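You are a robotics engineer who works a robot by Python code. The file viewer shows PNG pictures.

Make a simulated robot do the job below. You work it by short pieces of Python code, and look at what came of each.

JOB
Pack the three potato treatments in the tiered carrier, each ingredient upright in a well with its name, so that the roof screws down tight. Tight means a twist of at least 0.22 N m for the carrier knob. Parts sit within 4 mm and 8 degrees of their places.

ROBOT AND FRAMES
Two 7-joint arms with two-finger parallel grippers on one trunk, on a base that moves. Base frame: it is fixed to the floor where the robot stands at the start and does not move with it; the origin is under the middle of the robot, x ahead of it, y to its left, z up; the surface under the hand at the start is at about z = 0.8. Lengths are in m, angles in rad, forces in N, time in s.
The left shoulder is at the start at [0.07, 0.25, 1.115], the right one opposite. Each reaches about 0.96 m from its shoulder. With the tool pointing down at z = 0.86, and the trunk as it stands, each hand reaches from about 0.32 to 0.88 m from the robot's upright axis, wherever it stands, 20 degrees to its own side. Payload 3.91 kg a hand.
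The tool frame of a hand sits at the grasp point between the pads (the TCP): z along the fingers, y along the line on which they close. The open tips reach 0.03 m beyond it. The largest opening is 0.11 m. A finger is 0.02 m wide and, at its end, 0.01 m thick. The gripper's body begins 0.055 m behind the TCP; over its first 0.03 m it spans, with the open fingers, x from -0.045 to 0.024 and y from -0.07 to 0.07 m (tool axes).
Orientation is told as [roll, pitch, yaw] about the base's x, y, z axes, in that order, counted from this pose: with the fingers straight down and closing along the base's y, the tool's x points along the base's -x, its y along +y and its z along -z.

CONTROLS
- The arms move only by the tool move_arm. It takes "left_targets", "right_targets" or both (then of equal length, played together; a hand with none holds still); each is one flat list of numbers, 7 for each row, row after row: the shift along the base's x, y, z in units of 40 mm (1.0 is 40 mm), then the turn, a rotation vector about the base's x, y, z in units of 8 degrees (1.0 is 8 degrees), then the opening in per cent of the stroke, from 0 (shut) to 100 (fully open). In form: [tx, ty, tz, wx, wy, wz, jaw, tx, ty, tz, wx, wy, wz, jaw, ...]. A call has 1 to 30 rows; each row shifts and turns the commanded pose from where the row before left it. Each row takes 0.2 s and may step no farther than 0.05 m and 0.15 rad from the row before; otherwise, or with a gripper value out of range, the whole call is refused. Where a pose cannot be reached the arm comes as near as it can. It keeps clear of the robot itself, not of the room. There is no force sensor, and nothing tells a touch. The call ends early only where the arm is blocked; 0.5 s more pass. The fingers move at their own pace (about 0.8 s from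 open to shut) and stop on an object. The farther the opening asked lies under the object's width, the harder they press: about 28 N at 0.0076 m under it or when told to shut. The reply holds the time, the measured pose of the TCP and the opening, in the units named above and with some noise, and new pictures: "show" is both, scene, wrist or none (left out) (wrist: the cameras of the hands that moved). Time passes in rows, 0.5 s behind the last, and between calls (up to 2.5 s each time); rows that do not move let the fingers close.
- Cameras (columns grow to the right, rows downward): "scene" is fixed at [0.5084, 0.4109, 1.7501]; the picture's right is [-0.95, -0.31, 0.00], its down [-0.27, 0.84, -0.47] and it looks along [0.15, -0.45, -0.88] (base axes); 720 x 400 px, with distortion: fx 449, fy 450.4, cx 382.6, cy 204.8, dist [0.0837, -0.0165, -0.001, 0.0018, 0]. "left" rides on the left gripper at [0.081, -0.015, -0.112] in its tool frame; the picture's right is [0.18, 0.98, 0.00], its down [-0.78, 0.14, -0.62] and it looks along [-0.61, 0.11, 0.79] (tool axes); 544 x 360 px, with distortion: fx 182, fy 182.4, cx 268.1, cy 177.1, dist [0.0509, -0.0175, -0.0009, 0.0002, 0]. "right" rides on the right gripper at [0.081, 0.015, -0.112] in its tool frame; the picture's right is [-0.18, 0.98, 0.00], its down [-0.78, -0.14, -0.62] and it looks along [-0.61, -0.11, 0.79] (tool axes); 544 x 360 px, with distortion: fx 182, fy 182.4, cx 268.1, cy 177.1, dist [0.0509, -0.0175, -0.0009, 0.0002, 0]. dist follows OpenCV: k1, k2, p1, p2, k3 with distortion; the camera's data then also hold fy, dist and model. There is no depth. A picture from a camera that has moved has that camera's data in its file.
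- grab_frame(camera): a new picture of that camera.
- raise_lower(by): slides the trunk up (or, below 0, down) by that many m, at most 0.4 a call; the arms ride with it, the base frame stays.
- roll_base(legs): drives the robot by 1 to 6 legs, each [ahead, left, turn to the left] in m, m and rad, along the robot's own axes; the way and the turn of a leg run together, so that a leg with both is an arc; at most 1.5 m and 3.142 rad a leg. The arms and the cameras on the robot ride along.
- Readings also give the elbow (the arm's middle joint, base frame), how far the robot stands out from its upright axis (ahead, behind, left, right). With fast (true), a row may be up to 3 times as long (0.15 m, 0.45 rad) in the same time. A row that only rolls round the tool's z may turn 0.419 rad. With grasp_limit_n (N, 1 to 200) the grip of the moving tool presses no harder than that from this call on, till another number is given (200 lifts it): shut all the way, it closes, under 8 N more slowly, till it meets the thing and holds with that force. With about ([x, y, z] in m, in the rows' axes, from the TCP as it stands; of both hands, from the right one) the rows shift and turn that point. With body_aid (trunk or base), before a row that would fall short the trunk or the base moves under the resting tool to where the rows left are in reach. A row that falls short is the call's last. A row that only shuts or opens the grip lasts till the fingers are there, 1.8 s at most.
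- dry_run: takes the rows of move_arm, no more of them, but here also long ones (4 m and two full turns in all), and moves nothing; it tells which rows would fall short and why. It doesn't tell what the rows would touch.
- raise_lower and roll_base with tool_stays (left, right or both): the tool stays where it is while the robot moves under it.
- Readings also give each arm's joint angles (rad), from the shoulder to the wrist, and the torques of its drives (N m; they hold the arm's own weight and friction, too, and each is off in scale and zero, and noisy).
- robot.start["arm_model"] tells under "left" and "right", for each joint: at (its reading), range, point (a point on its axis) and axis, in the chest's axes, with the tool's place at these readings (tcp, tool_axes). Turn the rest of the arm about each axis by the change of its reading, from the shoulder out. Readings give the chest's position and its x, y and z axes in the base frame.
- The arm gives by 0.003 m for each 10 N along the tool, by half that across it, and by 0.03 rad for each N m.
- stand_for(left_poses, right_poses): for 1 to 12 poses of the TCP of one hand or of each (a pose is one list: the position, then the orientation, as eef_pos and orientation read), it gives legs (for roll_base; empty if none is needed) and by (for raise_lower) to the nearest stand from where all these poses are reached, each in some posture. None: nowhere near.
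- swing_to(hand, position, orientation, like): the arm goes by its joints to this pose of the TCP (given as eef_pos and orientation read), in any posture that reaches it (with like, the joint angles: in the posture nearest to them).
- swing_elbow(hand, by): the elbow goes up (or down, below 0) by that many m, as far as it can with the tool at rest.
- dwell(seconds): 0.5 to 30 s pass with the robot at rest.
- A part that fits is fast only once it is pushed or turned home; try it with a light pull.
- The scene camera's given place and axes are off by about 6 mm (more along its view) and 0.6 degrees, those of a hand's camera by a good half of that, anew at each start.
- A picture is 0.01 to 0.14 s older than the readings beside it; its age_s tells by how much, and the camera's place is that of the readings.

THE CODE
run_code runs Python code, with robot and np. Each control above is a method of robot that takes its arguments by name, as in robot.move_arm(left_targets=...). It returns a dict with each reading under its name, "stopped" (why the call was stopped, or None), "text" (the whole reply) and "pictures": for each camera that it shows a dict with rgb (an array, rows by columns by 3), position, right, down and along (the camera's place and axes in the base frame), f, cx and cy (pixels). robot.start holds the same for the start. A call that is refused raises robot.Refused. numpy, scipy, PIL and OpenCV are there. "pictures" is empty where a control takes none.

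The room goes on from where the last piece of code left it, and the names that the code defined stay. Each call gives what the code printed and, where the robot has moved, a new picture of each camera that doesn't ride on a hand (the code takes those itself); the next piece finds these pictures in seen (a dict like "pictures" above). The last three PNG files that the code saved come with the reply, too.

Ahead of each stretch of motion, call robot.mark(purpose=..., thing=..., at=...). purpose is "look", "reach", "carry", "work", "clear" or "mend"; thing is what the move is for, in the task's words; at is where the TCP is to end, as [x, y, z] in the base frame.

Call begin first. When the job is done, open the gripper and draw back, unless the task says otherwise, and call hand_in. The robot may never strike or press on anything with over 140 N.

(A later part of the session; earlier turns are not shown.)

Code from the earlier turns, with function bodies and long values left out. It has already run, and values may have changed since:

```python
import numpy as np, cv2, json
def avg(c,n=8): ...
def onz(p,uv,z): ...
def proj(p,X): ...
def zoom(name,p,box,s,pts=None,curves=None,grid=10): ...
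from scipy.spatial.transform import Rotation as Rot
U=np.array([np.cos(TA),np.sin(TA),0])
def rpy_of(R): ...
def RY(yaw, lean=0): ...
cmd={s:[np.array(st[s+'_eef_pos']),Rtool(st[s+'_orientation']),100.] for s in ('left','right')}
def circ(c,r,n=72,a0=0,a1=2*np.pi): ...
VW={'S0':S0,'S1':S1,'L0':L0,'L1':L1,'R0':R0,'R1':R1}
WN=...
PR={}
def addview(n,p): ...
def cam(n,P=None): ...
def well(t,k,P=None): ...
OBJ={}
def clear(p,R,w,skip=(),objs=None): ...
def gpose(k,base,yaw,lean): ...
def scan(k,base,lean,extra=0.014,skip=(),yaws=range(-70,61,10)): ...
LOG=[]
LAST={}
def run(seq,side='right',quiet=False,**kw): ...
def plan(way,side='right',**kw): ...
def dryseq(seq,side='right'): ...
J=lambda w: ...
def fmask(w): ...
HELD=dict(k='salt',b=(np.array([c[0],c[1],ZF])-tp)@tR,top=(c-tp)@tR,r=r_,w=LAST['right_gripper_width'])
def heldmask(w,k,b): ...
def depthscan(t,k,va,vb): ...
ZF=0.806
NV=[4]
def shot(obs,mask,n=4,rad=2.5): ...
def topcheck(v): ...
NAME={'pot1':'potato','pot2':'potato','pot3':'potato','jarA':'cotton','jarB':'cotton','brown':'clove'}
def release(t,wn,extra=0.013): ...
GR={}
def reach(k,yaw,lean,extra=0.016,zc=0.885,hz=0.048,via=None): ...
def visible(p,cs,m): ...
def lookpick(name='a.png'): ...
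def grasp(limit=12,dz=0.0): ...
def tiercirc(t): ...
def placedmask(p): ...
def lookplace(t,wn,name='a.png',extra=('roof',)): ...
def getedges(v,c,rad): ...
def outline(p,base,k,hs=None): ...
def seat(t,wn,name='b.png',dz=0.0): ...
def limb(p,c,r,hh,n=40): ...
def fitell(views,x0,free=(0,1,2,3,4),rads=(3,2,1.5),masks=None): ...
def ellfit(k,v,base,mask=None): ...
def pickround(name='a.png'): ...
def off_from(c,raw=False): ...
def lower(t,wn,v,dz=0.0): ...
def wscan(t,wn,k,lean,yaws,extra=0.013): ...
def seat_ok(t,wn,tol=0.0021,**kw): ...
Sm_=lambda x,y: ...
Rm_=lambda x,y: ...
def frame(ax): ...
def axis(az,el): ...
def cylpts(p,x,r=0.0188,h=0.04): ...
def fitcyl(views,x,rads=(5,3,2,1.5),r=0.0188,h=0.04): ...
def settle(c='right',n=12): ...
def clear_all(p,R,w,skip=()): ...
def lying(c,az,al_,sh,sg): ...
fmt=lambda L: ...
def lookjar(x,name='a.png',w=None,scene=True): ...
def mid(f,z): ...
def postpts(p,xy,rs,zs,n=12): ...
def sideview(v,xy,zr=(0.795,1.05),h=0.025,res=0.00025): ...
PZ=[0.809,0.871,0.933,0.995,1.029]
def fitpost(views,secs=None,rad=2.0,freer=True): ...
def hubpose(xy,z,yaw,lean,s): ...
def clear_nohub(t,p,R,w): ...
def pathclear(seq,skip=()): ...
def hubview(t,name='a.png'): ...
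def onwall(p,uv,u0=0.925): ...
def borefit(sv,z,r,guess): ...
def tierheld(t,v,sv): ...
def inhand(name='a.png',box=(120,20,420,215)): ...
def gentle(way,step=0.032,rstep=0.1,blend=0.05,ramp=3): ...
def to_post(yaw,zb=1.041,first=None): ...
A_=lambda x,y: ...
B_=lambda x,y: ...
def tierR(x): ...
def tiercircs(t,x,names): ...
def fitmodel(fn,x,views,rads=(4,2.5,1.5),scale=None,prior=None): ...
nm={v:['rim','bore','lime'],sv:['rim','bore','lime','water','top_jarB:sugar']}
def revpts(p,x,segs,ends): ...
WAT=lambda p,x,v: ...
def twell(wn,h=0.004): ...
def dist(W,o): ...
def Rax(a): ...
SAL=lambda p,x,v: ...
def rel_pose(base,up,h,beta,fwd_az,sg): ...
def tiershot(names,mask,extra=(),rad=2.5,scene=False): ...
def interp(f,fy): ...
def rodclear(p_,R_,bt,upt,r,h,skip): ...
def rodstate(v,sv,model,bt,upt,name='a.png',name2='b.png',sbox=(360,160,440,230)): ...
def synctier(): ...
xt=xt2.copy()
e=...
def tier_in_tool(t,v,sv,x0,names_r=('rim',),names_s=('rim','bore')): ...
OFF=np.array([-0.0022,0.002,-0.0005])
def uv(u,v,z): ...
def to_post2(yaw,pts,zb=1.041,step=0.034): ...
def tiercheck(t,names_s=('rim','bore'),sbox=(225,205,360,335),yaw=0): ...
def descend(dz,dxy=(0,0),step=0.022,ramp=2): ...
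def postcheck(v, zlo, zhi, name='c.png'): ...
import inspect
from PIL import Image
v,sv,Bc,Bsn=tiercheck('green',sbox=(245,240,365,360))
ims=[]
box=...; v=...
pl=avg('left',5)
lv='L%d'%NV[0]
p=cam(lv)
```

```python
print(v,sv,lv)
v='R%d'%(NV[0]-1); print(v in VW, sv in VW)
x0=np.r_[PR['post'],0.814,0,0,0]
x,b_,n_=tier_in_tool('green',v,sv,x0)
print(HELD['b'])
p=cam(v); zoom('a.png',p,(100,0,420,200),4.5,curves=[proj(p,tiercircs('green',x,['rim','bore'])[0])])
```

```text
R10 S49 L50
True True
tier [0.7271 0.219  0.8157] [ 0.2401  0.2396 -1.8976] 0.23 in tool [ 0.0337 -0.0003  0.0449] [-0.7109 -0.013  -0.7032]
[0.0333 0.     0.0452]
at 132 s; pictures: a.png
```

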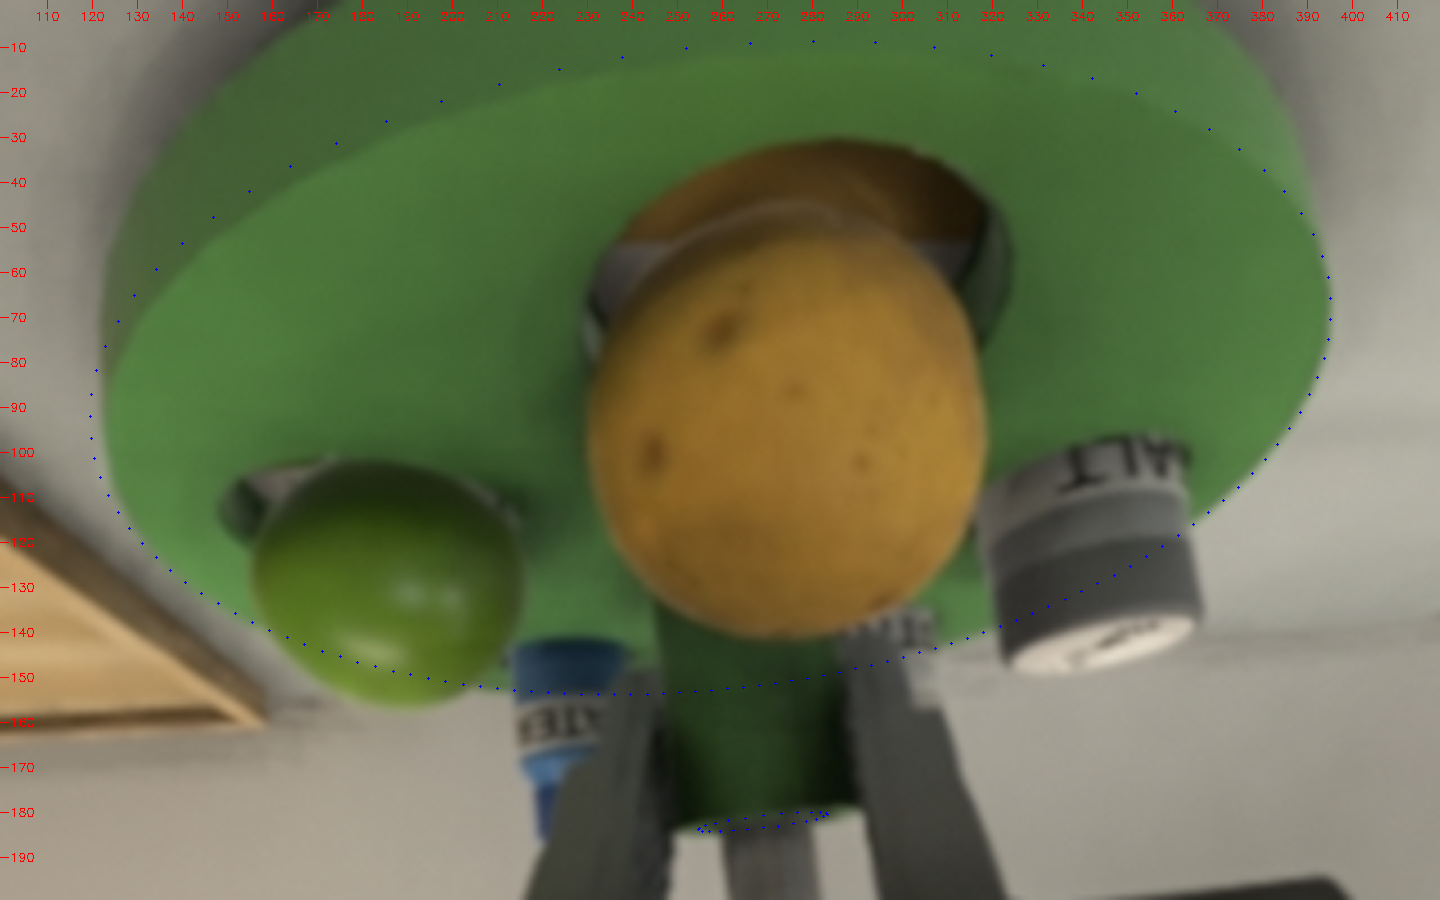

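```python
AM=robot.start['arm_model']['right']; print(AM if len(str(AM))<3000 else str(AM)[:3000])
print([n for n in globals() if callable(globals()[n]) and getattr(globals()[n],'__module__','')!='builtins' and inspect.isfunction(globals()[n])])
p=cam('S0') if 'S0' in VW else None
print(list(VW)[:12])
sv0=[k for k in VW if k[0]=='S'][0]; p=cam(sv0); q=proj(p,np.r_[PR['post'],0.809]).round().astype(int)
zoom('a.png',p,(q[0]-45,q[1]-50,q[0]+45,q[1]+45),10)
```

```text
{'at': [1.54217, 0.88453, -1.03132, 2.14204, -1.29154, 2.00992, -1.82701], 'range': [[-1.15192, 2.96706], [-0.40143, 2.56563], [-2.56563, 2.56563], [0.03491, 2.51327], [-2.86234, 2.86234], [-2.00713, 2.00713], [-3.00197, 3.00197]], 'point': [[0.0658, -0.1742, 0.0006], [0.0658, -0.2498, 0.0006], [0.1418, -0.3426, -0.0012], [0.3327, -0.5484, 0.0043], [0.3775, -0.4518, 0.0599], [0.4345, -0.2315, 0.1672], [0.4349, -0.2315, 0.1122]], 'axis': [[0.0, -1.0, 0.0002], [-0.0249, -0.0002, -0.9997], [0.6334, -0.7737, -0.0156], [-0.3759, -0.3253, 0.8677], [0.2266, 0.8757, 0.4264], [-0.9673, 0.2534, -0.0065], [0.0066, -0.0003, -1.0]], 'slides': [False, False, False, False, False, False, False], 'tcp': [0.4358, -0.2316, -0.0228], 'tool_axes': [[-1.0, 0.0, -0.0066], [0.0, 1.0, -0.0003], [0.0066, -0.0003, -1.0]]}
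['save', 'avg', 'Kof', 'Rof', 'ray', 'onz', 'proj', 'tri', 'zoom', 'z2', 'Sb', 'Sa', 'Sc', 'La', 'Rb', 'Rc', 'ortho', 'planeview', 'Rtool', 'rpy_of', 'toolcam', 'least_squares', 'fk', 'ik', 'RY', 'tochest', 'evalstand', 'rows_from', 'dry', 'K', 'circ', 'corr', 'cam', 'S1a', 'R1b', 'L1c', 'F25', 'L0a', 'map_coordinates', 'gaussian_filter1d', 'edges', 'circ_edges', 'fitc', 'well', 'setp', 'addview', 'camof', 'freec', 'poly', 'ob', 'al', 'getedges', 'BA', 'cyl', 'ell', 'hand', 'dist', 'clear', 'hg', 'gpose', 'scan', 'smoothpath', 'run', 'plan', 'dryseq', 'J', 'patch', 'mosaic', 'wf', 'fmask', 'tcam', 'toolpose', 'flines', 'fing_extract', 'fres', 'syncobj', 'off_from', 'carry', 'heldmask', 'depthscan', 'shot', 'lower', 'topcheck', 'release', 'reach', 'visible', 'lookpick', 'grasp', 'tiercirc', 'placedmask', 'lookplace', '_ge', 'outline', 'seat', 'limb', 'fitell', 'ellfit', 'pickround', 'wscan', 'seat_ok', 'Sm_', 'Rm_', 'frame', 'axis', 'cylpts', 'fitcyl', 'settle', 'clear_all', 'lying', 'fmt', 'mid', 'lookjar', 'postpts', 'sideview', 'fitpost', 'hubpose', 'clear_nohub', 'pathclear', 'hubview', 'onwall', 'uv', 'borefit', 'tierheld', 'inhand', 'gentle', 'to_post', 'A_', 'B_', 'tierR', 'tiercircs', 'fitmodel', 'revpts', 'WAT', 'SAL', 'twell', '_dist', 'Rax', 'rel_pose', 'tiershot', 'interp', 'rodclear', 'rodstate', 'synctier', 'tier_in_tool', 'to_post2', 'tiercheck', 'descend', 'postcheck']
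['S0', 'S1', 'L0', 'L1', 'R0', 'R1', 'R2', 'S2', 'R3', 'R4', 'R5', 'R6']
at 132 s; pictures: a.png
```

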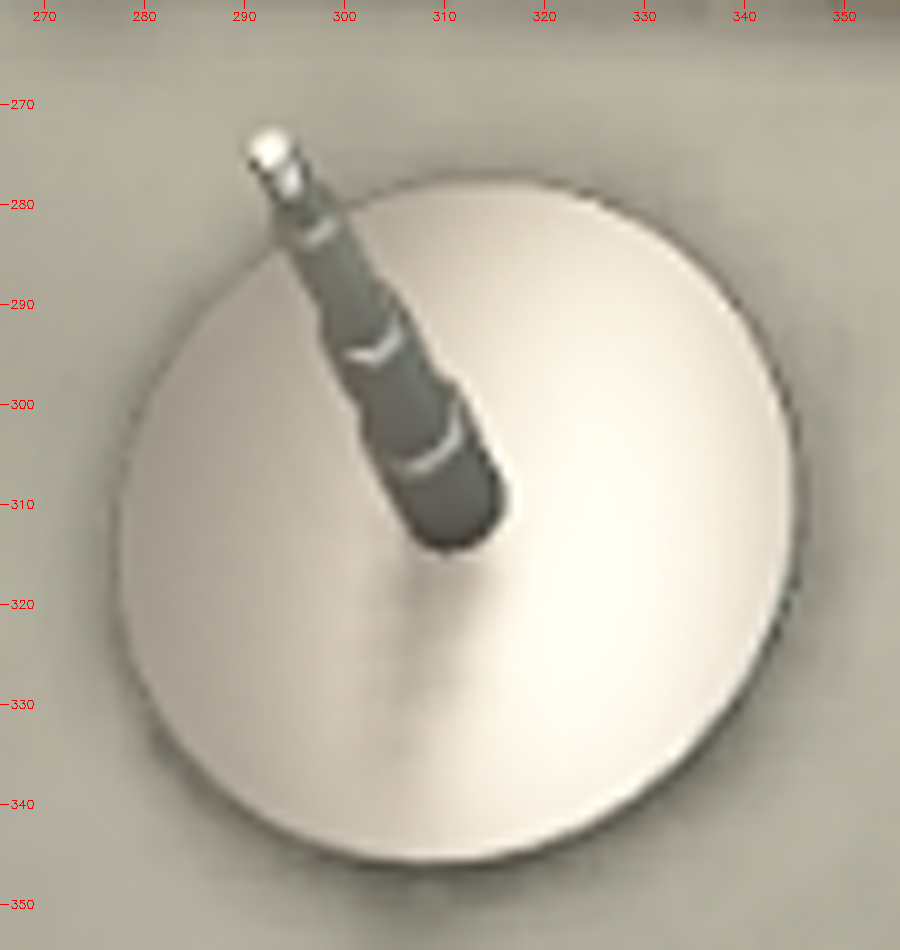

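```python
def jac(q,r=None):
    r=r or LAST; C=np.array(r['chest axes']).T; c0=np.array(r['chest position'])
    pts=np.array(AM['point']); ax=np.array(AM['axis']); tcp=np.array(AM['tcp']); Rt=np.array(AM['tool_axes']).T
    pts=pts.copy(); ax=ax.copy()
    for i in range(7):
        Ri=Rot.from_rotvec(ax[i]*(q[i]-AM['at'][i])).as_matrix(); o=pts[i].copy()
        pts[i+1:]=(pts[i+1:]-o)@Ri.T+o; ax[i+1:]=ax[i+1:]@Ri.T; tcp=Ri@(tcp-o)+o; Rt=Ri@Rt
    return pts@C.T+c0,ax@C.T,C@tcp+c0,C@Rt
def Jat(q,X):
    P_,A_x,tcp,_=jac(q); return np.c_[np.cross(A_x,X-P_),A_x]
q1=np.array(LOG[-1][6]); q0=np.array(LOG[-2][6]); X=np.r_[PR['post'],0.845]
print(jac(q1)[2],LOG[-1][3])
Jm=Jat(q1,X); print(np.round(Jm,3))
dt=np.array(LOG[-1][7])-np.array(LOG[-2][7]); print(dt,q1-q0)
sig=np.array([1.5,1.5,1,1,.2,.2,.08])
w_=np.linalg.lstsq(np.vstack([Jm/sig[:,None],np.diag([.03]*3+[1]*3)]),np.r_[-dt/sig,np.zeros(6)],rcond=None)[0]; print(np.round(w_,2), np.round(Jm@w_+dt,2))
```

```text
[0.715  0.2134 0.8722] [0.7191 0.2144 0.8694]
[[ 0.255  0.093  0.682  0.343 -0.939  0.   ]
 [ 0.402 -0.613 -0.024 -0.133 -0.049 -0.99 ]
 [ 0.094  0.194  0.483  0.978 -0.17  -0.123]
 [-0.462  0.217  0.039  0.147  0.134  0.98 ]
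 [-0.145  0.001 -0.112  0.121  0.981 -0.153]
 [ 0.053 -0.203 -0.061 -0.765 -0.006 -0.643]
 [-0.008  0.007 -0.002  0.587  0.403 -0.702]]
[-5.03 -1.75 -3.14  1.65  1.03  0.1   0.05] [-0.1   -0.021 -0.035 -0.042 -0.123 -0.07   0.056]
[ 3.86 -0.69  6.13 -0.01  0.22  0.11] [-0.14 -0.04 -0.01  0.1  -0.02  0.    0.  ]
at 132 s; pictures: none, as the robot has not moved
```

```python
p0,Rc0,_=cmd['right']
run([(p0+[0,-0.0005,-0.0025],Rc0,0),(p0+[0,-0.0005,-0.004],Rc0,0)])
print(LAST['right_joint torques'])
v,sv,Bc,Bsn=tiercheck('green',sbox=(245,240,365,360))
```

```text
t 132.6 rows 2 pos [0.719  0.2144 0.8695] err mm [-3.3  1.5  8.1] rot mrad [ 0. -5. -2.] w 0.0322 q [1.428, 0.518, -1.656, 1.597, -2.41, 0.956, -2.023]
[17.03, -2.84, 2.27, 0.17, 0.79, 0.14, 0.09]
shift in hand px [(-1, 0, 0.83), (-4, -2, 0.88), (0, 0, 0.95)]
Traceback (most recent call last):
  File "code85", line 5, in <module>
    v,sv,Bc,Bsn=tiercheck('green',sbox=(245,240,365,360))
                ~~~~~~~~~^^^^^^^^^^^^^^^^^^^^^^^^^^^^^^^^
  File "code74", line 19, in tiercheck
    p=inhand(); NV[0]+=1; v='R%d'%NV[0]; addview(v,p); MASK[v]=fmask(0.032); sv='S%d'%NV[0]; addview(sv,avg('scene',6)); tp,tR=toolpose(cam(v))
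                                                               ~~~~~^^^^^^^
  File "code18", line 17, in fmask
    b=box((-.01,.01),(w/2,w/2+t0),z,0.01); b[:,1]*=s
TypeError: 'tuple' object is not callable
at 133 s; pictures: scene, a.png
```

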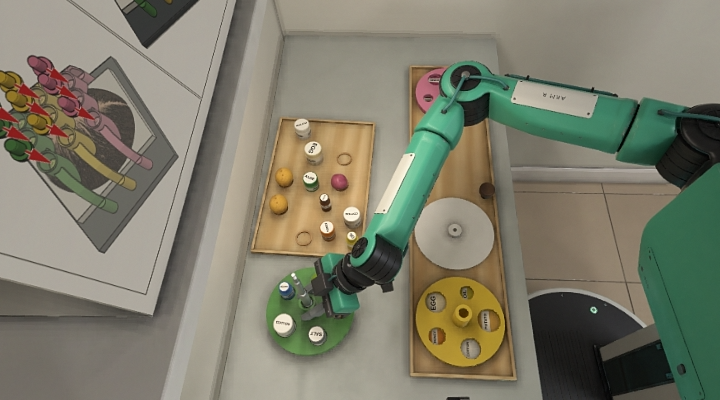

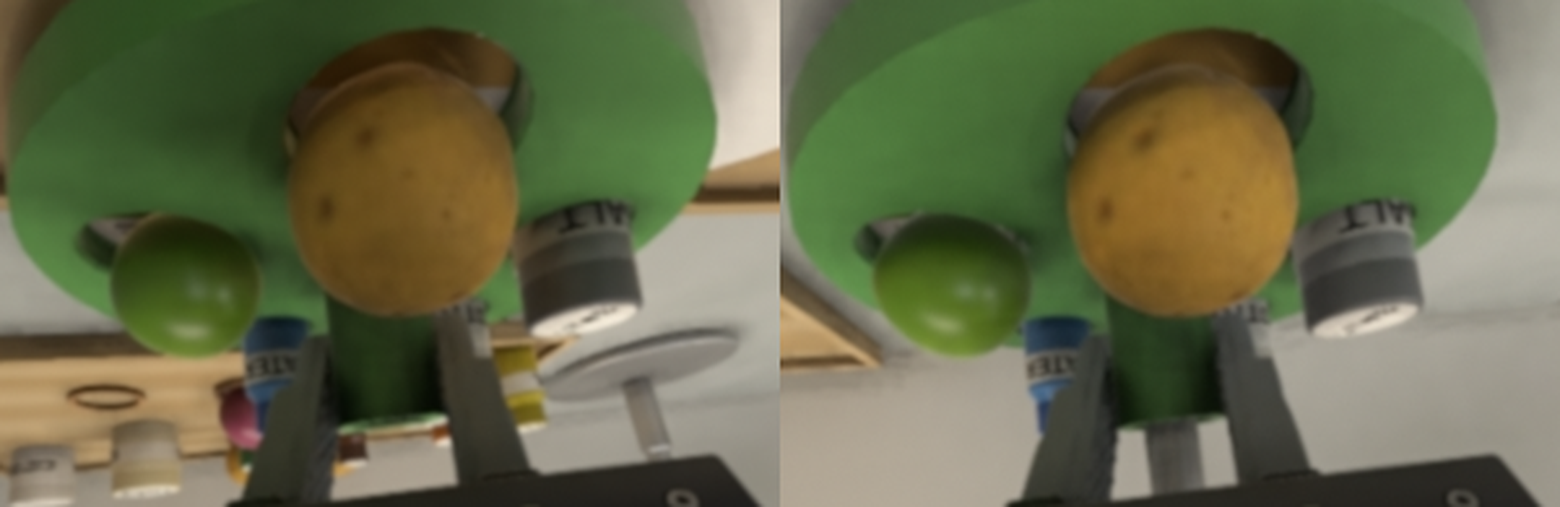

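```python
import linecache,re
src=[(k,''.join(linecache.cache[k][2])) for k in list(linecache.cache) if k.startswith('code') and len(linecache.cache[k])>2]
for k,s_ in src:
    m_=re.search(r'^(def box\(.*?\n(?:[ \t].*\n)*|box=lambda.*\n)',s_,re.M)
    if m_: print(k,m_.group(0)); exec(m_.group(0),globals())
assert callable(box); fmask(0.032)
p0,Rc0,_=cmd['right']
robot.mark(purpose='clear',thing='green tier',at=[0.719,0.214,0.869])
run([(p0+[0,0,0.0075],Rc0,0),(p0+[0,0,0.0075],Rc0,J(0.045))])
print(LAST['right_joint torques'])
v,sv,Bc,Bsn=tiercheck('green',sbox=(245,240,365,360))
x,b_,n_=tier_in_tool('green',v,sv,np.r_[PR['post'],0.812,0,0,0])
```

```text
code16 def box(x,y,z,d=0.004):
    g=[np.linspace(a,b,max(2,int(np.ceil((b-a)/d))+1)) for a,b in (x,y,z)]
    G=np.stack(np.meshgrid(*g),-1).reshape(-1,3)
    on=np.zeros(len(G),bool)
    for i,(a,b) in enumerate((x,y,z)): on|=(G[:,i]==a)|(G[:,i]==b)
    return G[on]

t 133.4 rows 2 pos [0.7191 0.2125 0.8698] err mm [-3.2 -0.4  0.9] rot mrad [-3.  2. -1.] w 0.0454 q [1.431, 0.52, -1.658, 1.602, -2.398, 0.96, -2.028]
[25.81, -1.86, 6.49, 1.53, -0.5, -0.35, 0.07]
shift in hand px [(-1, 2, 0.83), (-3, 0, 0.87), (0, 2, 0.94)]
bottom-post: cam [-0.0014  0.0006  0.8149] reading [-0.0014 -0.0009  0.8143] scene [-0.0001  0.0006  0.8146] 0.17
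tier [0.7278 0.2181 0.8123] [-0.8713 -0.6379  0.0768] 0.25 in tool [ 0.0343 -0.0015  0.048 ] [-0.7045  0.0165 -0.7095]
at 133 s; pictures: scene, a.png, b.png
```

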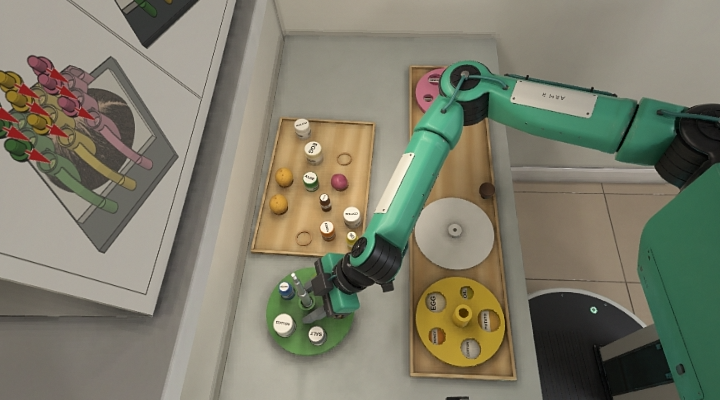

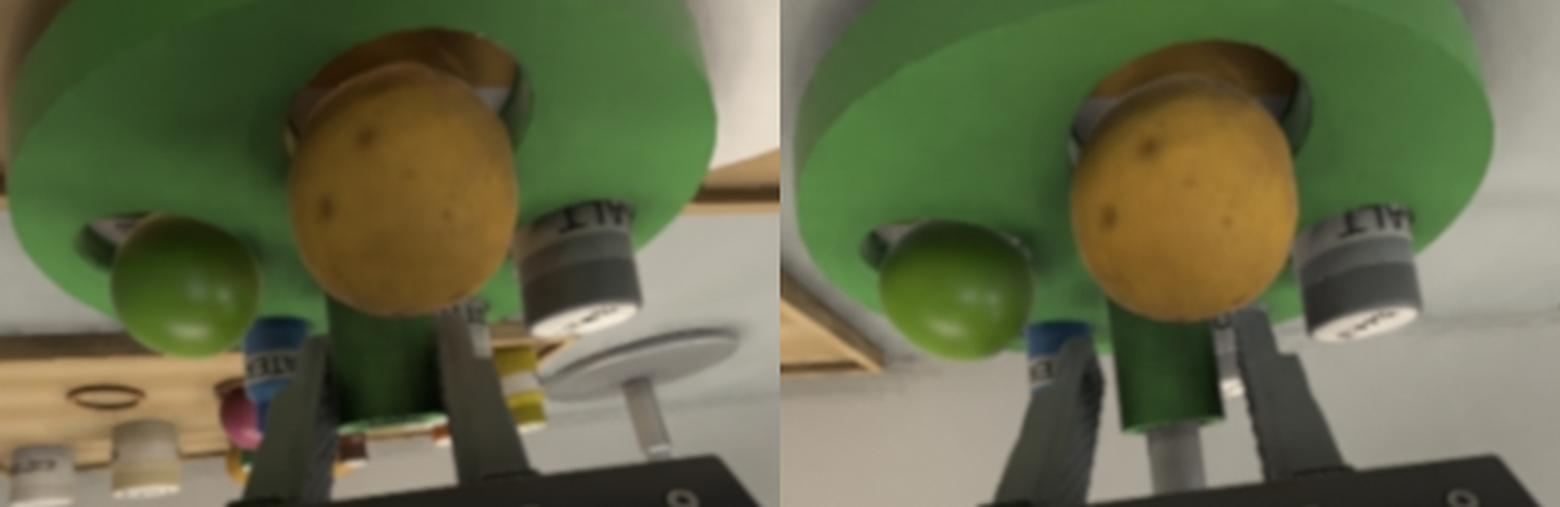

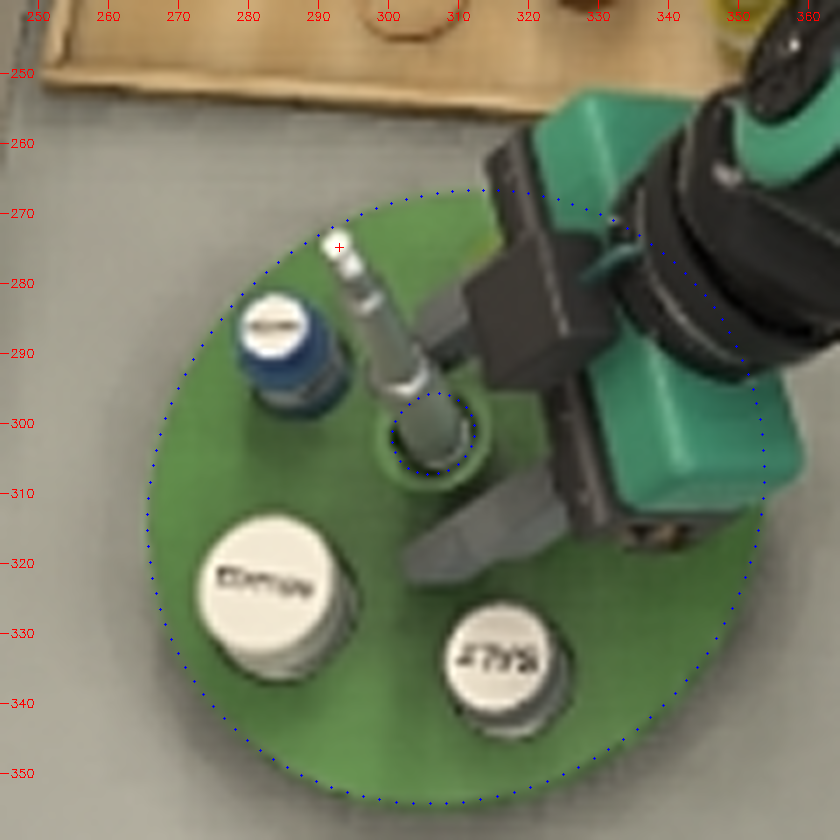

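```python
ps=cam(sv)
c_=onz(ps,np.array([[282.3,323.]]),0.811+0.004+0.04)[0]; yaw0=np.arctan2(c_[1]-PR['post'][1],c_[0]-PR['post'][0])-3*2*np.pi/5
x0=np.r_[PR['post'],0.811,0,0,yaw0]; nm=['rim','bore','top_jarB:sugar','top_salt:salt','top_water:water']
xt,e=fitmodel(lambda p,x,v_:tiercircs('green',x,nm),x0,[sv],rads=(3,2),prior=(x0,np.array([.001,.001,.001,.004,.004,.05])))
print(xt,np.degrees(xt[5]),e); xt[3:5]=0; xt[:2]=PR['post']; Rt_=tierR(xt)
def settier(t,x):
    R=tierR(x); OBJ['tier_'+t].pop('R',None); OBJ['tier_'+t]['p']=x[:3].copy()
    for k,o in OBJ.items():
        if o.get('placed') and o['placed'][0]==t:
            a=WN[t].index(o['placed'][1])*2*np.pi/5; o.pop('R',None); o['p']=x[:3]+R@[.059*np.cos(a),.059*np.sin(a),0.004]
settier('green',xt); XT={'green':xt.copy()}
for k in ['oil','honey','cotton','egg','pot2','pot1']:
    for ln in (0,12): print(k,ln,scan(k,OBJ[k]['p'],ln,0.016))
print()
for wn,k in [('oil','oil'),('honey','honey'),('cotton','cotton'),('egg','egg'),('potato','pot2')]:
    print(wn,np.round(well('yellow',wn),3)); _=wscan('yellow',wn,k,0,range(-70,71,10))
for L in LOG[:60:4]: print(np.round(L[1],3),np.round(np.degrees(rpy_of(L[2]))),L[6])
```

```text
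Traceback (most recent call last):
  File "code88", line 3, in <module>
    c_=onz(ps,np.array([[282.3,323.]]),0.811+0.004+0.04)[0]; yaw0=np.arctan2(c_[1]-PR['post'][1],c_[0]-PR['post'][0])-3*2*np.pi/5
                                                                             ~~^^^
IndexError: invalid index to scalar variable.
at 133 s; pictures: none, as the robot has not moved
```

```python
ps=cam(sv)
c_=np.ravel(onz(ps,np.array([[282.3,323.]]),0.811+0.004+0.04)); yaw0=np.arctan2(c_[1]-PR['post'][1],c_[0]-PR['post'][0])-3*2*np.pi/5
x0=np.r_[PR['post'],0.811,0,0,yaw0]; nm=['rim','bore','top_jarB:sugar','top_salt:salt','top_water:water']
xt,e=fitmodel(lambda p,x,v_:tiercircs('green',x,nm),x0,[sv],rads=(3,2),prior=(x0,np.array([.001,.001,.001,.004,.004,.05])))
print(xt,np.degrees(xt[5]),e); xt[3:5]=0; xt[:2]=PR['post']; Rt_=tierR(xt)
def settier(t,x):
    R=tierR(x); OBJ['tier_'+t].pop('R',None); OBJ['tier_'+t]['p']=x[:3].copy()
    for k,o in OBJ.items():
        if o.get('placed') and o['placed'][0]==t:
            a=WN[t].index(o['placed'][1])*2*np.pi/5; o.pop('R',None); o['p']=x[:3]+R@[.059*np.cos(a),.059*np.sin(a),0.004]
settier('green',xt); XT={'green':xt.copy()}
for k in ['oil','honey','cotton','egg','pot2','pot1']:
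    for ln in (0,12): print(k,ln,scan(k,OBJ[k]['p'],ln,0.016))
print()
for wn,k in [('oil','oil'),('honey','honey'),('cotton','cotton'),('egg','egg'),('potato','pot2')]:
    print(wn,np.round(well('yellow',wn),3)); _=wscan('yellow',wn,k,0,range(-70,71,10))
for L in LOG[:60:4]: print(np.round(L[1],3),np.round(np.degrees(rpy_of(L[2]))),L[6])
```

```text
[ 0.7278  0.2183  0.8124 -0.0107 -0.0015 -2.7929] -160.0207556447742 0.2
oil 0 -70:9 -60:13 -50:18 -40:23 -30:18 -20:12 -10:8cot 0:6cot 10:6cot 20:6cot 30:6cot 40:6cot 50:7cot 60:8
oil 12 -70:12 -60:14 -50:18 -40:21 -30:16 -20:12 -10:8 0:7cot 10:7cot 20:6cot 30:4cot 40:3cot 50:3cot 60:6cot
honey 0 -70:9 -60:6cot -50:6cot -40:7cot -30:6cot -20:6cot -10:8 0:12 10:18 20:21 30:21 40:20 50:14 60:10
honey 12 -70:7oil -60:8cot -50:8cot -40:7cot -30:5cot -20:3cot -10:4cot 0:8 10:14 20:20 30:21 40:16 50:10 60:7oil
cotton 0 -70:10 -60:5hon -50:4hon -40:5hon -30:4hon -20:4hon -10:8hon 0:6oil 10:5oil 20:5oil 30:5oil 40:5oil 50:8 60:14
cotton 12 -70:6hon -60:2hon -50:3hon -40:5hon -30:5hon -20:7hon -10:6oil 0:2oil 10:3oil 20:5oil 30:6oil 40:7oil 50:9 60:14
egg 0 -70:39 -60:35 -50:32 -40:31 -30:32 -20:25 -10:20 0:18 10:18 20:18 30:18 40:19 50:21 60:21
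egg 12 -70:36 -60:31 -50:29 -40:29 -30:28 -20:21 -10:17 0:16 10:18 20:19 30:19 40:22 50:20 60:19
pot2 0 -70:-11wal -60:-13wal -50:-13wal -40:-11wal -30:-10wal -20:-9wal -10:-7wal 0:-2wal 10:5wal 20:8wal 30:0wal 40:-5wal 50:-9wal 60:-10wal
pot2 12 -70:-10wal -60:-9wal -50:-7wal -40:-2wal -30:4wal -20:13 -10:14 0:12 10:13 20:12 30:10 40:11 50:14 60:7wal
pot1 0 -70:-8wal -60:-11wal -50:-11wal -40:-9wal -30:-8wal -20:-7wal -10:-4wal 0:1wal 10:8wal 20:10 30:3wal 40:-3wal 50:-6wal 60:-8wal
pot1 12 -70:-7wal -60:-7wal -50:-4wal -40:0wal -30:7wal -20:14 -10:11 0:10 10:12 20:13 30:12 40:14 50:17 60:10

oil [0.428 0.081 0.819]
-70:29tier -60:24tier -50:19tier -40:13tier -30:9tier -20:7tier -10:7tier 0:8tier 10:7tier 20:7tier 30:10tier 40:14tier 50:20tier 60:26tier 70:30tier
honey [0.465 0.187 0.819]
-70:9tier -60:5tier -50:4tier -40:6tier -30:5tier -20:4tier -10:7tier 0:11tier 10:17tier 20:24tier 30:28tier 40:32tier 50:37tier 60:35tier 70:31tier
cotton [0.396 0.189 0.819]
-70:32tier -60:37tier -50:37tier -40:32tier -30:27tier -20:22tier -10:16tier 0:9tier 10:4tier 20:1tier 30:2tier 40:2tier 50:1tier 60:4tier 70:9tier
egg [0.485 0.121 0.819]
-70:12tier -60:19tier -50:25tier -40:30tier -30:35tier -20:40tier -10:36tier 0:30tier 10:26tier 20:20tier 30:13tier 40:6tier 50:1tier 60:-0tier 70:0tier
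potato [0.373 0.123 0.819]
-70:-0tier -60:-1tier -50:1tier -40:7tier -30:14tier -20:21tier -10:27tier 0:32tier 10:37tier 20:39tier 30:34tier 40:28tier 50:23tier 60:17tier 70:10tier
[0.833 0.008 0.902] [ 0.  0. 15.] [1.506, 0.532, -1.477, 0.93, -1.651, 1.583, -2.662]
[ 0.512 -0.196  0.857] [  0.   0. -35.] [1.307, 1.447, -1.497, 2.25, -1.717, 1.443, -1.372]
[ 0.598 -0.264  0.858] [  0. -10.   0.] [1.306, 1.525, -1.497, 2.068, -1.815, 1.3, -2.211]
[ 0.49  -0.261  0.873] [ 0.  0. 15.] [1.297, 1.66, -1.475, 2.293, -1.67, 1.421, -2.412]
[ 0.801 -0.161  0.846] [  0.   0. -20.] [1.401, 0.911, -1.499, 1.223, -1.649, 1.471, -2.126]
[ 0.818 -0.233  0.902] [0. 0. 5.] [1.466, 0.974, -1.461, 1.134, -1.632, 1.564, -2.723]
[ 0.556 -0.184  0.896] [ -0. -20. -36.] [1.333, 1.323, -1.464, 2.288, -2.026, 1.644, -1.196]
[ 0.6   -0.198  0.869] [-0. 51. -0.] [1.452, 1.058, -1.719, 1.435, -0.997, 1.974, -2.361]
[ 0.54  -0.25   0.861] [ -0. -45.  32.] [1.412, 1.874, -1.843, 2.361, -2.304, 0.532, -2.508]
[ 0.733 -0.104  0.886] [-0. 43.  3.] [1.58, 0.637, -1.861, 0.859, -1.012, 2.009, -2.595]
[ 0.667 -0.119  0.857] [  5. -43.  44.] [1.648, 1.36, -1.983, 1.993, -1.838, 0.499, -2.852]
[ 0.627 -0.149  0.86 ] [ -7.   2. -55.] [1.731, 1.115, -1.948, 1.819, -1.47, 1.426, -1.164]
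[ 0.575 -0.058  0.88 ] [  6. -42.  49.] [1.491, 1.361, -1.77, 2.258, -2.058, 0.668, -2.59]
[ 0.617 -0.093  0.867] [  3. -38.  35.] [1.442, 1.34, -1.73, 2.194, -2.215, 0.819, -2.318]
[0.722 0.213 0.865] [ -0. -45.  35.] [1.429, 0.517, -1.658, 1.6, -2.409, 0.96, -2.023]
at 133 s; pictures: none, as the robot has not moved
```

```python
for fn_ in ['lookpick','grasp']:
    s_=inspect.getsource(globals()[fn_]).replace("+['plate']","").replace("limit=12","limit=20"); exec(s_,globals())
def reach(k,yaw,lean,extra=0.016,zc=0.885,hz=0.048,via=None,start=None,go=True,nopen=2):
    g,Rg=gpose(k,OBJ[k]['p'],yaw,lean); w=2*OBJ[k]['r']+extra
    print('clearance',clear(g,Rg,w,(k,)),clear(g+[0,0,hz],Rg,w,(k,)))
    p0,Rc0,j0=cmd['right']; hov=g+[0,0,hz]-OFF
    up=p0.copy(); up[2]=zc+0.035; ab=hov.copy(); ab[2]=max(zc+0.035,hov[2]+0.012)
    way=(start or [(up,Rc0,j0)])+(via or [])+[(ab-0.015*U,Rg,J(w)),(hov,Rg,J(w))]
    seq=plan(way,blend=0.025)
    seq=[(p,R,J(w) if (i>=nopen and (p[2]>zc+0.025 or i>4)) else j0) for i,(p,R,j) in enumerate(seq)]
    d=dryseq(seq); pc=pathclear([(p+OFF,R,j) for p,R,j in seq],(k,)); print(len(seq),d,pc); assert d.startswith('every') and min(c for _,c in pc)>=2
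    if not go: return seq
    robot.mark(purpose='reach',thing=NAME.get(k,k),at=[float(v) for v in g])
    run(seq); GR.update(k=k,yaw=yaw,lean=lean,w=w)
p0,Rc0,j0=cmd['right']
st=[(p0-0.055*Rc0[:,2],Rc0,j0),(np.array([0.662,0.12,0.935]),RY(0,24),j0)]
seq=reach('oil',-40,0,start=st,go=False)
```

```text
clearance (np.float64(22.9), 'cotton') (np.float64(32.2), 'honey')
15 every row is in reach [('tier_g', 4), ('post', 20), ('post', 24), ('pot3', 29), ('pot3', 33), ('pot3', 39), ('pot3', 47), ('pot3', 55), ('post', 60), ('post', 65), ('cotton', 69), ('cotton', 62), ('cotton', 57), ('honey', 46), ('honey', 32)]
at 133 s; pictures: scene
```

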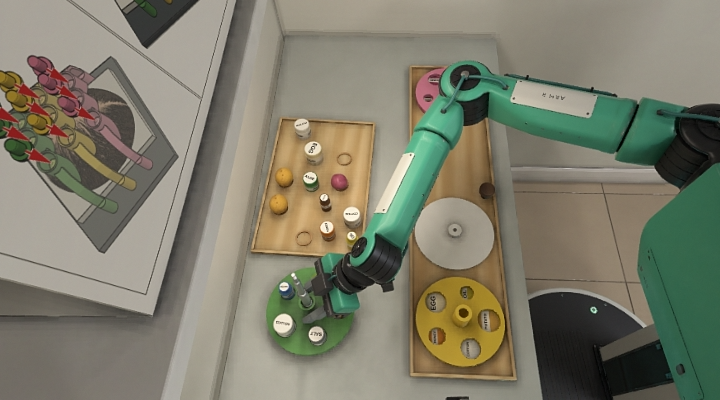

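```python
reach('oil',-40,0,start=st); p=lookpick()
```

```text
clearance (np.float64(22.9), 'cotton') (np.float64(32.2), 'honey')
15 every row is in reach [('tier_g', 4), ('post', 20), ('post', 24), ('pot3', 29), ('pot3', 33), ('pot3', 39), ('pot3', 47), ('pot3', 55), ('post', 60), ('post', 65), ('cotton', 69), ('cotton', 62), ('cotton', 57), ('honey', 46), ('honey', 32)]
t 137.5 rows 15 pos [0.6952 0.0507 0.9022] err mm [-3.7  2.3 -0.3] rot mrad [-2.  2.  0.] w 0.0436 q [1.442, 0.67, -1.435, 1.499, -1.677, 1.618, -1.274]
Traceback (most recent call last):
  File "code91", line 2, in <module>
    reach('oil',-40,0,start=st); p=lookpick()
                                   ~~~~~~~~^^
  File "code18", line 14, in fmask
    q=toolcam('right',R1); m=np.zeros((360,544),np.uint8)
  File "code7", line 13, in toolcam
    Rt=Rtool(st[side+'_orientation']); M=Rof(P[side])@Rt
             ~~^^^^^^^^^^^^^^^^^^^^^
TypeError: list indices must be integers or slices, not str
at 138 s; pictures: scene
```

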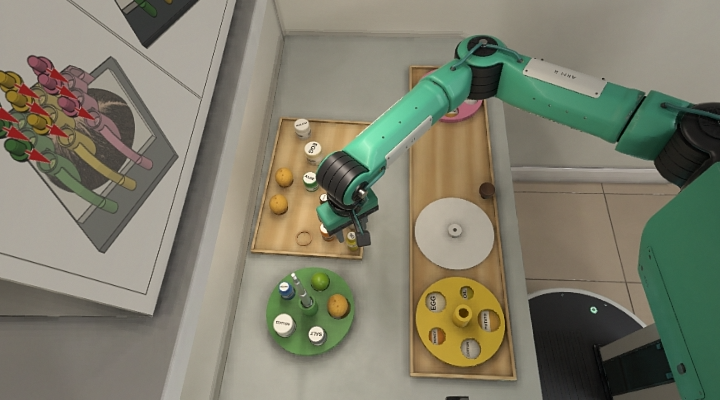

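```python
import dis,builtins
for k,s_ in src:
    for m_ in re.finditer(r'^.*\bst ?=[^=].*$',s_,re.M): print(k,m_.group(0)[:150])
st=robot.start
def gl(code):
    out={i.argval for i in dis.get_instructions(code) if i.opname=='LOAD_GLOBAL'}
    for c in code.co_consts:
        if hasattr(c,'co_code'): out|=gl(c)
    return out
USED={}
for n_,f_ in list(globals().items()):
    if inspect.isfunction(f_) and f_.__code__.co_filename.startswith(('code','<str')):
        for g_ in gl(f_.__code__):
            if not hasattr(builtins,g_) and not callable(globals().get(g_)): USED.setdefault(g_,[]).append(n_)
print({k:v_[:4] for k,v_ in USED.items() if k not in('np','cv2')})
p=lookpick()
```

```text
code7 st=robot.start
{'Image': ['save', 'zoom', 'ortho', 'mosaic'], 'robot': ['avg', 'dry', 'run', 'dryseq'], 'R0m': ['Rtool', 'rpy_of', 'RY'], 'P': ['toolcam'], 'st': ['toolcam'], 'AM': ['fk', 'ik', 'jac'], 'hi': ['evalstand'], 'lo': ['evalstand'], 'q0': ['evalstand'], 'keys': ['evalstand'], 'cmd': ['dry', 'run', 'plan', 'dryseq'], 'PR': ['cam', 'well', 'setp', 'camof'], 'VW': ['cam', 'addview', 'tcam', 'tierheld'], 'WN': ['well', 'al', 'tiercirc', 'tiercircs'], 'PRI': ['setp', 'BA', 'tiershot'], 'CI': ['freec', 'BA', 'release', 'visible'], 'OB': ['ob', 'BA'], 'MASK': ['getedges', 'shot', '_ge', 'fitell'], 'EXTRA': ['BA'], 'OBJ': ['cyl', 'ell', 'clear', 'hg'], 'ZF': ['cyl', 'syncobj', 'carry', 'grasp'], 'BODY': ['hand'], 'U': ['clear', 'reach', 'onwall', 'uv'], 'SG': ['gpose'], 'LOG': ['run', 'tierheld', 'tiercheck'], 'LAST': ['run', 'lookpick', 'grasp', 'lookjar'], 'R1': ['fmask'], 'MP': ['tcam'], 'MR': ['tcam'], 'FE': ['fing_extract', 'fres'], 'OFF': ['off_from', 'carry', 'reach', 'to_post'], 'HELD': ['carry', 'lower', 'topcheck', 'release'], 'NV': ['shot', 'lookjar', 'hubview',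 'tiershot'], 'ZW': ['lower', 'release', 'wscan'], 'TOPC': ['release', 'lookpick', 'grasp'], 'NAME': ['release', 'reach', 'grasp'], 'GR': ['reach', 'lookpick', 'grasp', 'lookplace'], 'GM': ['_ge', 'fitell', 'fitpost', 'fitmodel'], 'EL': ['ellfit'], 'ZA': ['lying'], 'xj': ['mid'], 'off': ['mid'], 'AZ0': ['mid'], 'AZ2': ['mid'], 'c2': ['mid'], 'PZ': ['fitpost', 'postcheck'], 'V': ['onwall', 'uv'], 'xt': ['twell', 'tiershot', 'rodstate', 'synctier'], 'Rt_': ['twell', 'synctier'], 'Rp': ['interp'], 'allc': ['rodstate'], 'dis': ['gl']}
median px 0.402
median px 0.393
R53 ['oil'] [ 0.      0.0001 -0.0001  0.0001 -0.     -0.    ] off [-0.0023  0.002  -0.0002]
oil seen - map [0.3 0.1 0. ] 0.009444436572556036 0.10920048411318037
at 138 s; pictures: a.png
```

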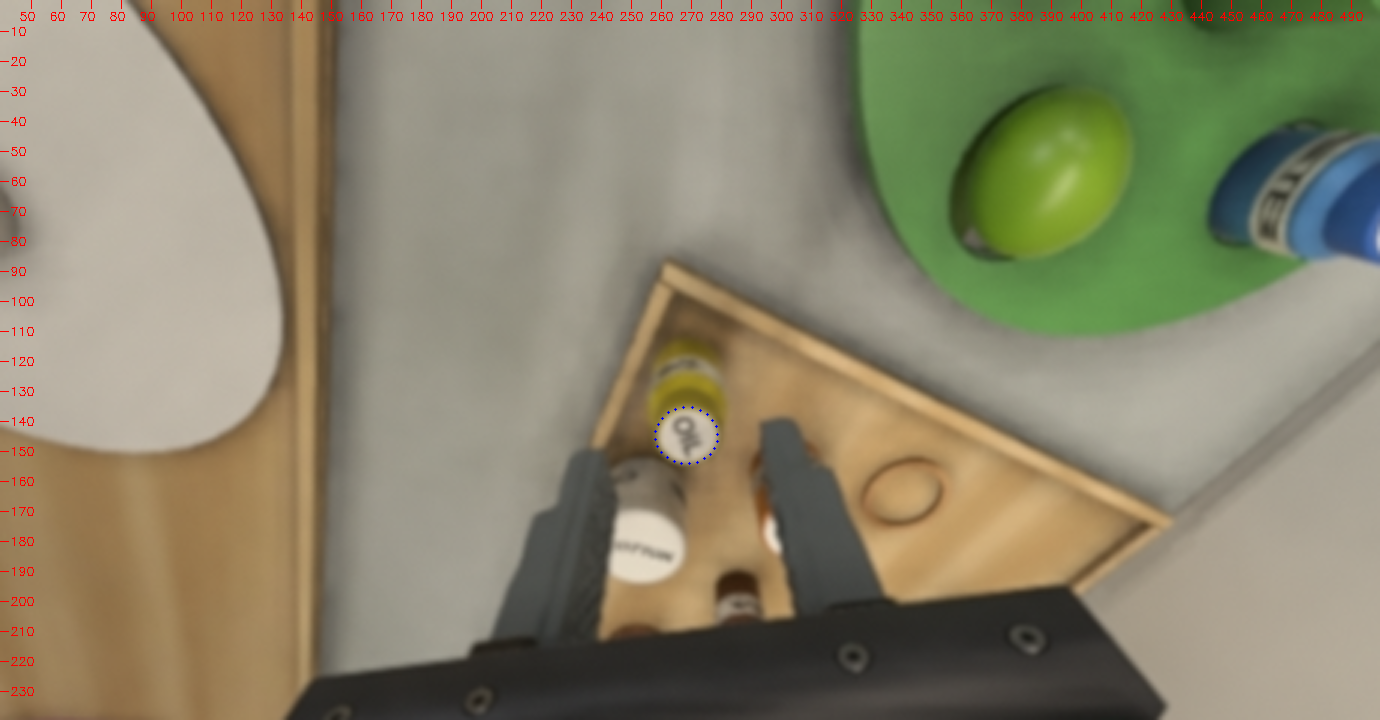

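```python
AMR=robot.start['arm_model']['right']; AM=robot.start['arm_model']
exec(inspect.getsource(jac).replace("AM[","AMR["),globals())
def carry(t,wn,yaw,lean,zc=0.888,gap=0.012,via=None,go=True):
    Rw=RY(yaw,lean); wv=well(t,wn); p0=cmd['right'][0]; k=HELD['k']
    tgt=wv+[0,0,gap]-Rw@HELD['b']-OFF
    up=p0+[0,0,zc-ZF]; above=tgt.copy(); above[2]=tgt[2]+zc-(wv[2]+gap)
    way=[(up,cmd['right'][1],0)]+(via or [])+[(above,Rw,0),(tgt,Rw,0)]
    seq=plan(way,blend=0.025); d=dryseq(seq)
    pc=pathclear([(p+OFF,R,J(HELD['w'])) for p,R,j in seq],(k,)); oc=[]
    for p_,R_,_ in seq:
        B=p_+OFF+R_@HELD['b']; W=np.vstack([circ(B+[0,0,h],OBJ[k]['r'],16) for h in (0,0.02)])
        oc.append(min((round(dist(W,o)*1000),n[:6]) for n,o in OBJ.items() if n!=k))
    print(len(seq),d,'hand',min(pc,key=lambda c:c[1]),'load',[c for c,_ in oc])
    assert d.startswith('every') and min(c for _,c in pc)>=2 and min(oc)[0]>=2
    if not go: return seq
    robot.mark(purpose='carry',thing=HELD.get('name',HELD['k']),at=[float(v) for v in tgt-[0,0,gap+0.008]])
    run(seq); assert abs(LAST['right_gripper_width']-HELD['w'])<0.002,'lost?'
p=grasp()
carry('yellow','oil',-45,0,zc=0.872)
lookplace('yellow','oil')
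```

```text
t 139.8 rows 5 pos [0.6967 0.051  0.8537] err mm [-2.5  2.4 -0.5] rot mrad [-4.  0.  0.] w 0.0257 q [1.377, 0.663, -1.461, 1.48, -1.726, 1.545, -1.283]
median px 0.2
median px 0.2
moved by grip [0.1 0.6] fit 0.32
R54 [] bottom in tool [0.0012 0.0006 0.047 ] planned [0.    0.    0.048]
11 every row is in reach hand ('tier_y', 21) load [28, 32, 56, 85, 78, 67, 54, 53, 34, 27, 12]
t 142.3 rows 11 pos [0.4283 0.082  0.8768] err mm [-2.8  4.2 -1.2] rot mrad [-1. -4.  0.] w 0.0257 q [1.33, 0.644, -1.484, 2.21, -1.766, 1.642, -0.456]
median px 0.402
median px 0.403
R55 [-0.0005 -0.      0.0004 -0.     -0.0001  0.0012] off [-0.002   0.0027 -0.0005] bottom - well [0.0005 0.0016 0.012 ]
top moved in hand (mm, if level) [-0.4 -0.5  0. ] fit 0.17 bottom at [0.4289 0.0828 0.8305]
at 142 s; pictures: scene, a.png
```

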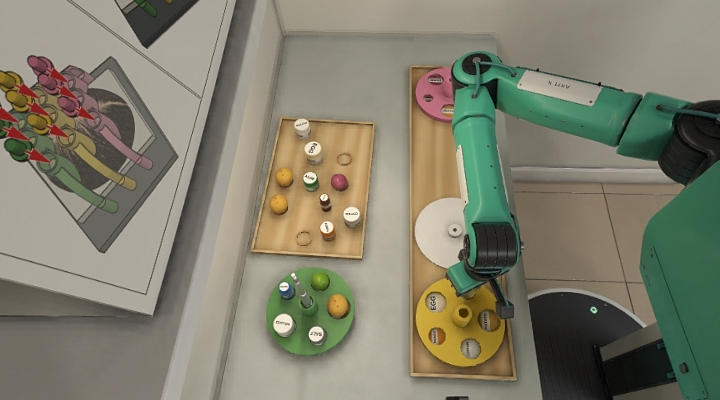

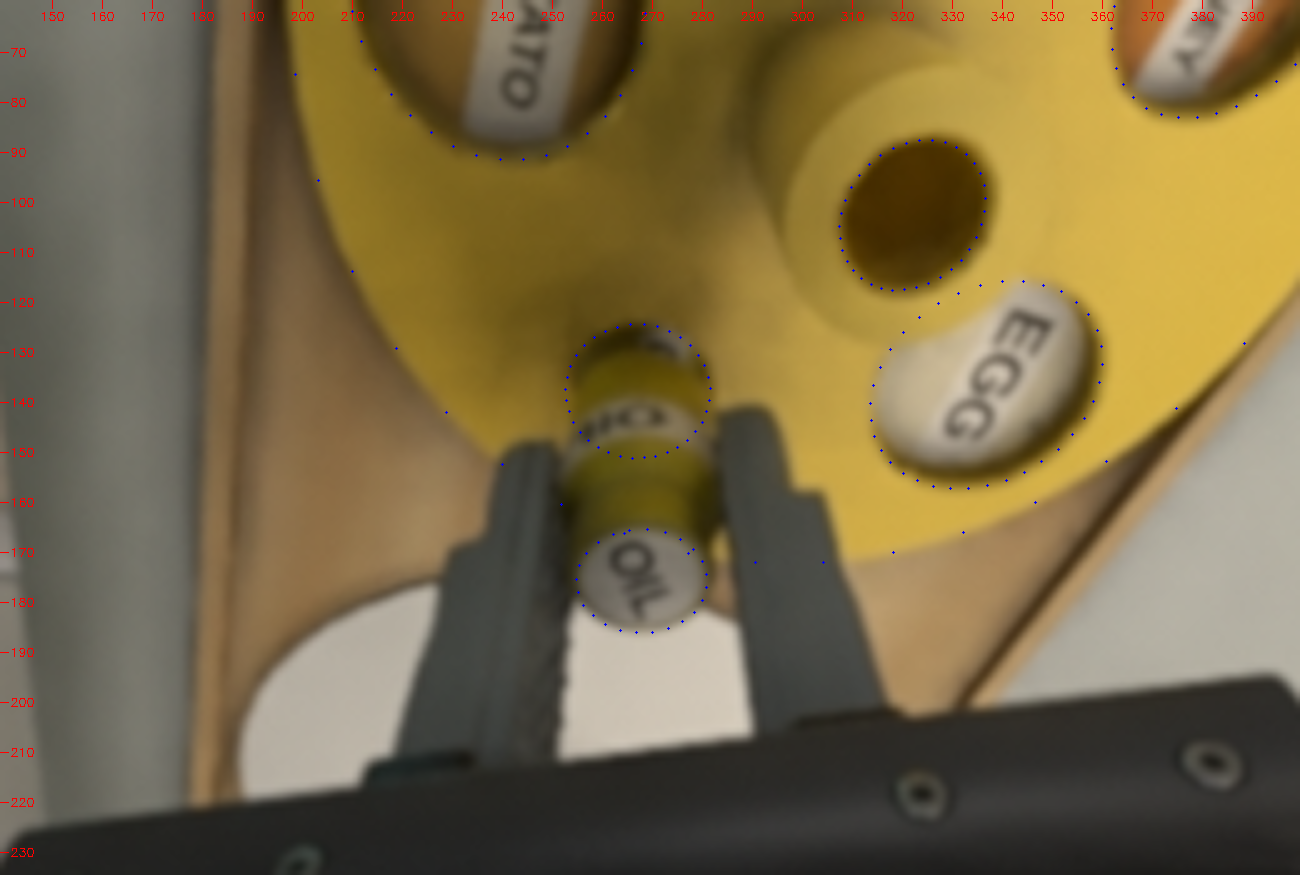

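```python
seat_ok('yellow','oil'); release('yellow','oil')
print(scan('honey',OBJ['honey']['p'],0,0.016))
reach('honey',20,0); p=lookpick()
```

```text
shift [-0.0002 -0.0006 -0.0205]
t 143.4 rows 3 pos [0.4288 0.0801 0.8589] err mm [-2.1  2.8  1.4] rot mrad [-1. -4.  0.] w 0.0257 q [1.304, 0.648, -1.503, 2.204, -1.803, 1.623, -0.464]
median px 0.475
median px 0.458
R56 [ 0.     -0.0002  0.0002 -0.0002 -0.0002  0.0012] off [-0.002   0.0022 -0.0002] bottom - well [ 0.0004 -0.0002 -0.0079]
top moved in hand (mm, if level) [ 0.1 -0.2  0. ] fit 0.34 bottom at [0.4288 0.0809 0.8107]
-70:9 -60:6cot -50:6cot -40:7cot -30:6cot -20:6cot -10:8 0:12 10:18 20:21 30:21 40:20 50:21 60:24
clearance (np.float64(20.6), 'brown') (np.float64(30.1), 'brown')
12 every row is in reach [('oil', 5), ('oil', 21), ('oil', 29), ('oil', 54), ('tier_y', 76), ('roof', 79), ('roof', 87), ('cotton', 65), ('cotton', 45), ('cotton', 42), ('brown', 38), ('brown', 30)]
t 146.8 rows 12 pos [0.7557 0.0461 0.9003] err mm [-3.8  3.7 -2.2] rot mrad [ 1. -1. -5.] w 0.0477 q [1.445, 0.602, -1.424, 1.265, -1.693, 1.604, -2.484]
median px 0.278
median px 0.249
R57 ['aloe', 'brown', 'cotton', 'egg', 'honey', 'jarA'] [-0.0009 -0.0001  0.     -0.0006  0.0001  0.0007] off [-0.0024  0.0027 -0.0009]
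honey seen - map [1.2 0.  0. ] 0.014886448233668807 0.34360907584952627
at 147 s; pictures: scene, b.png, a.png
```

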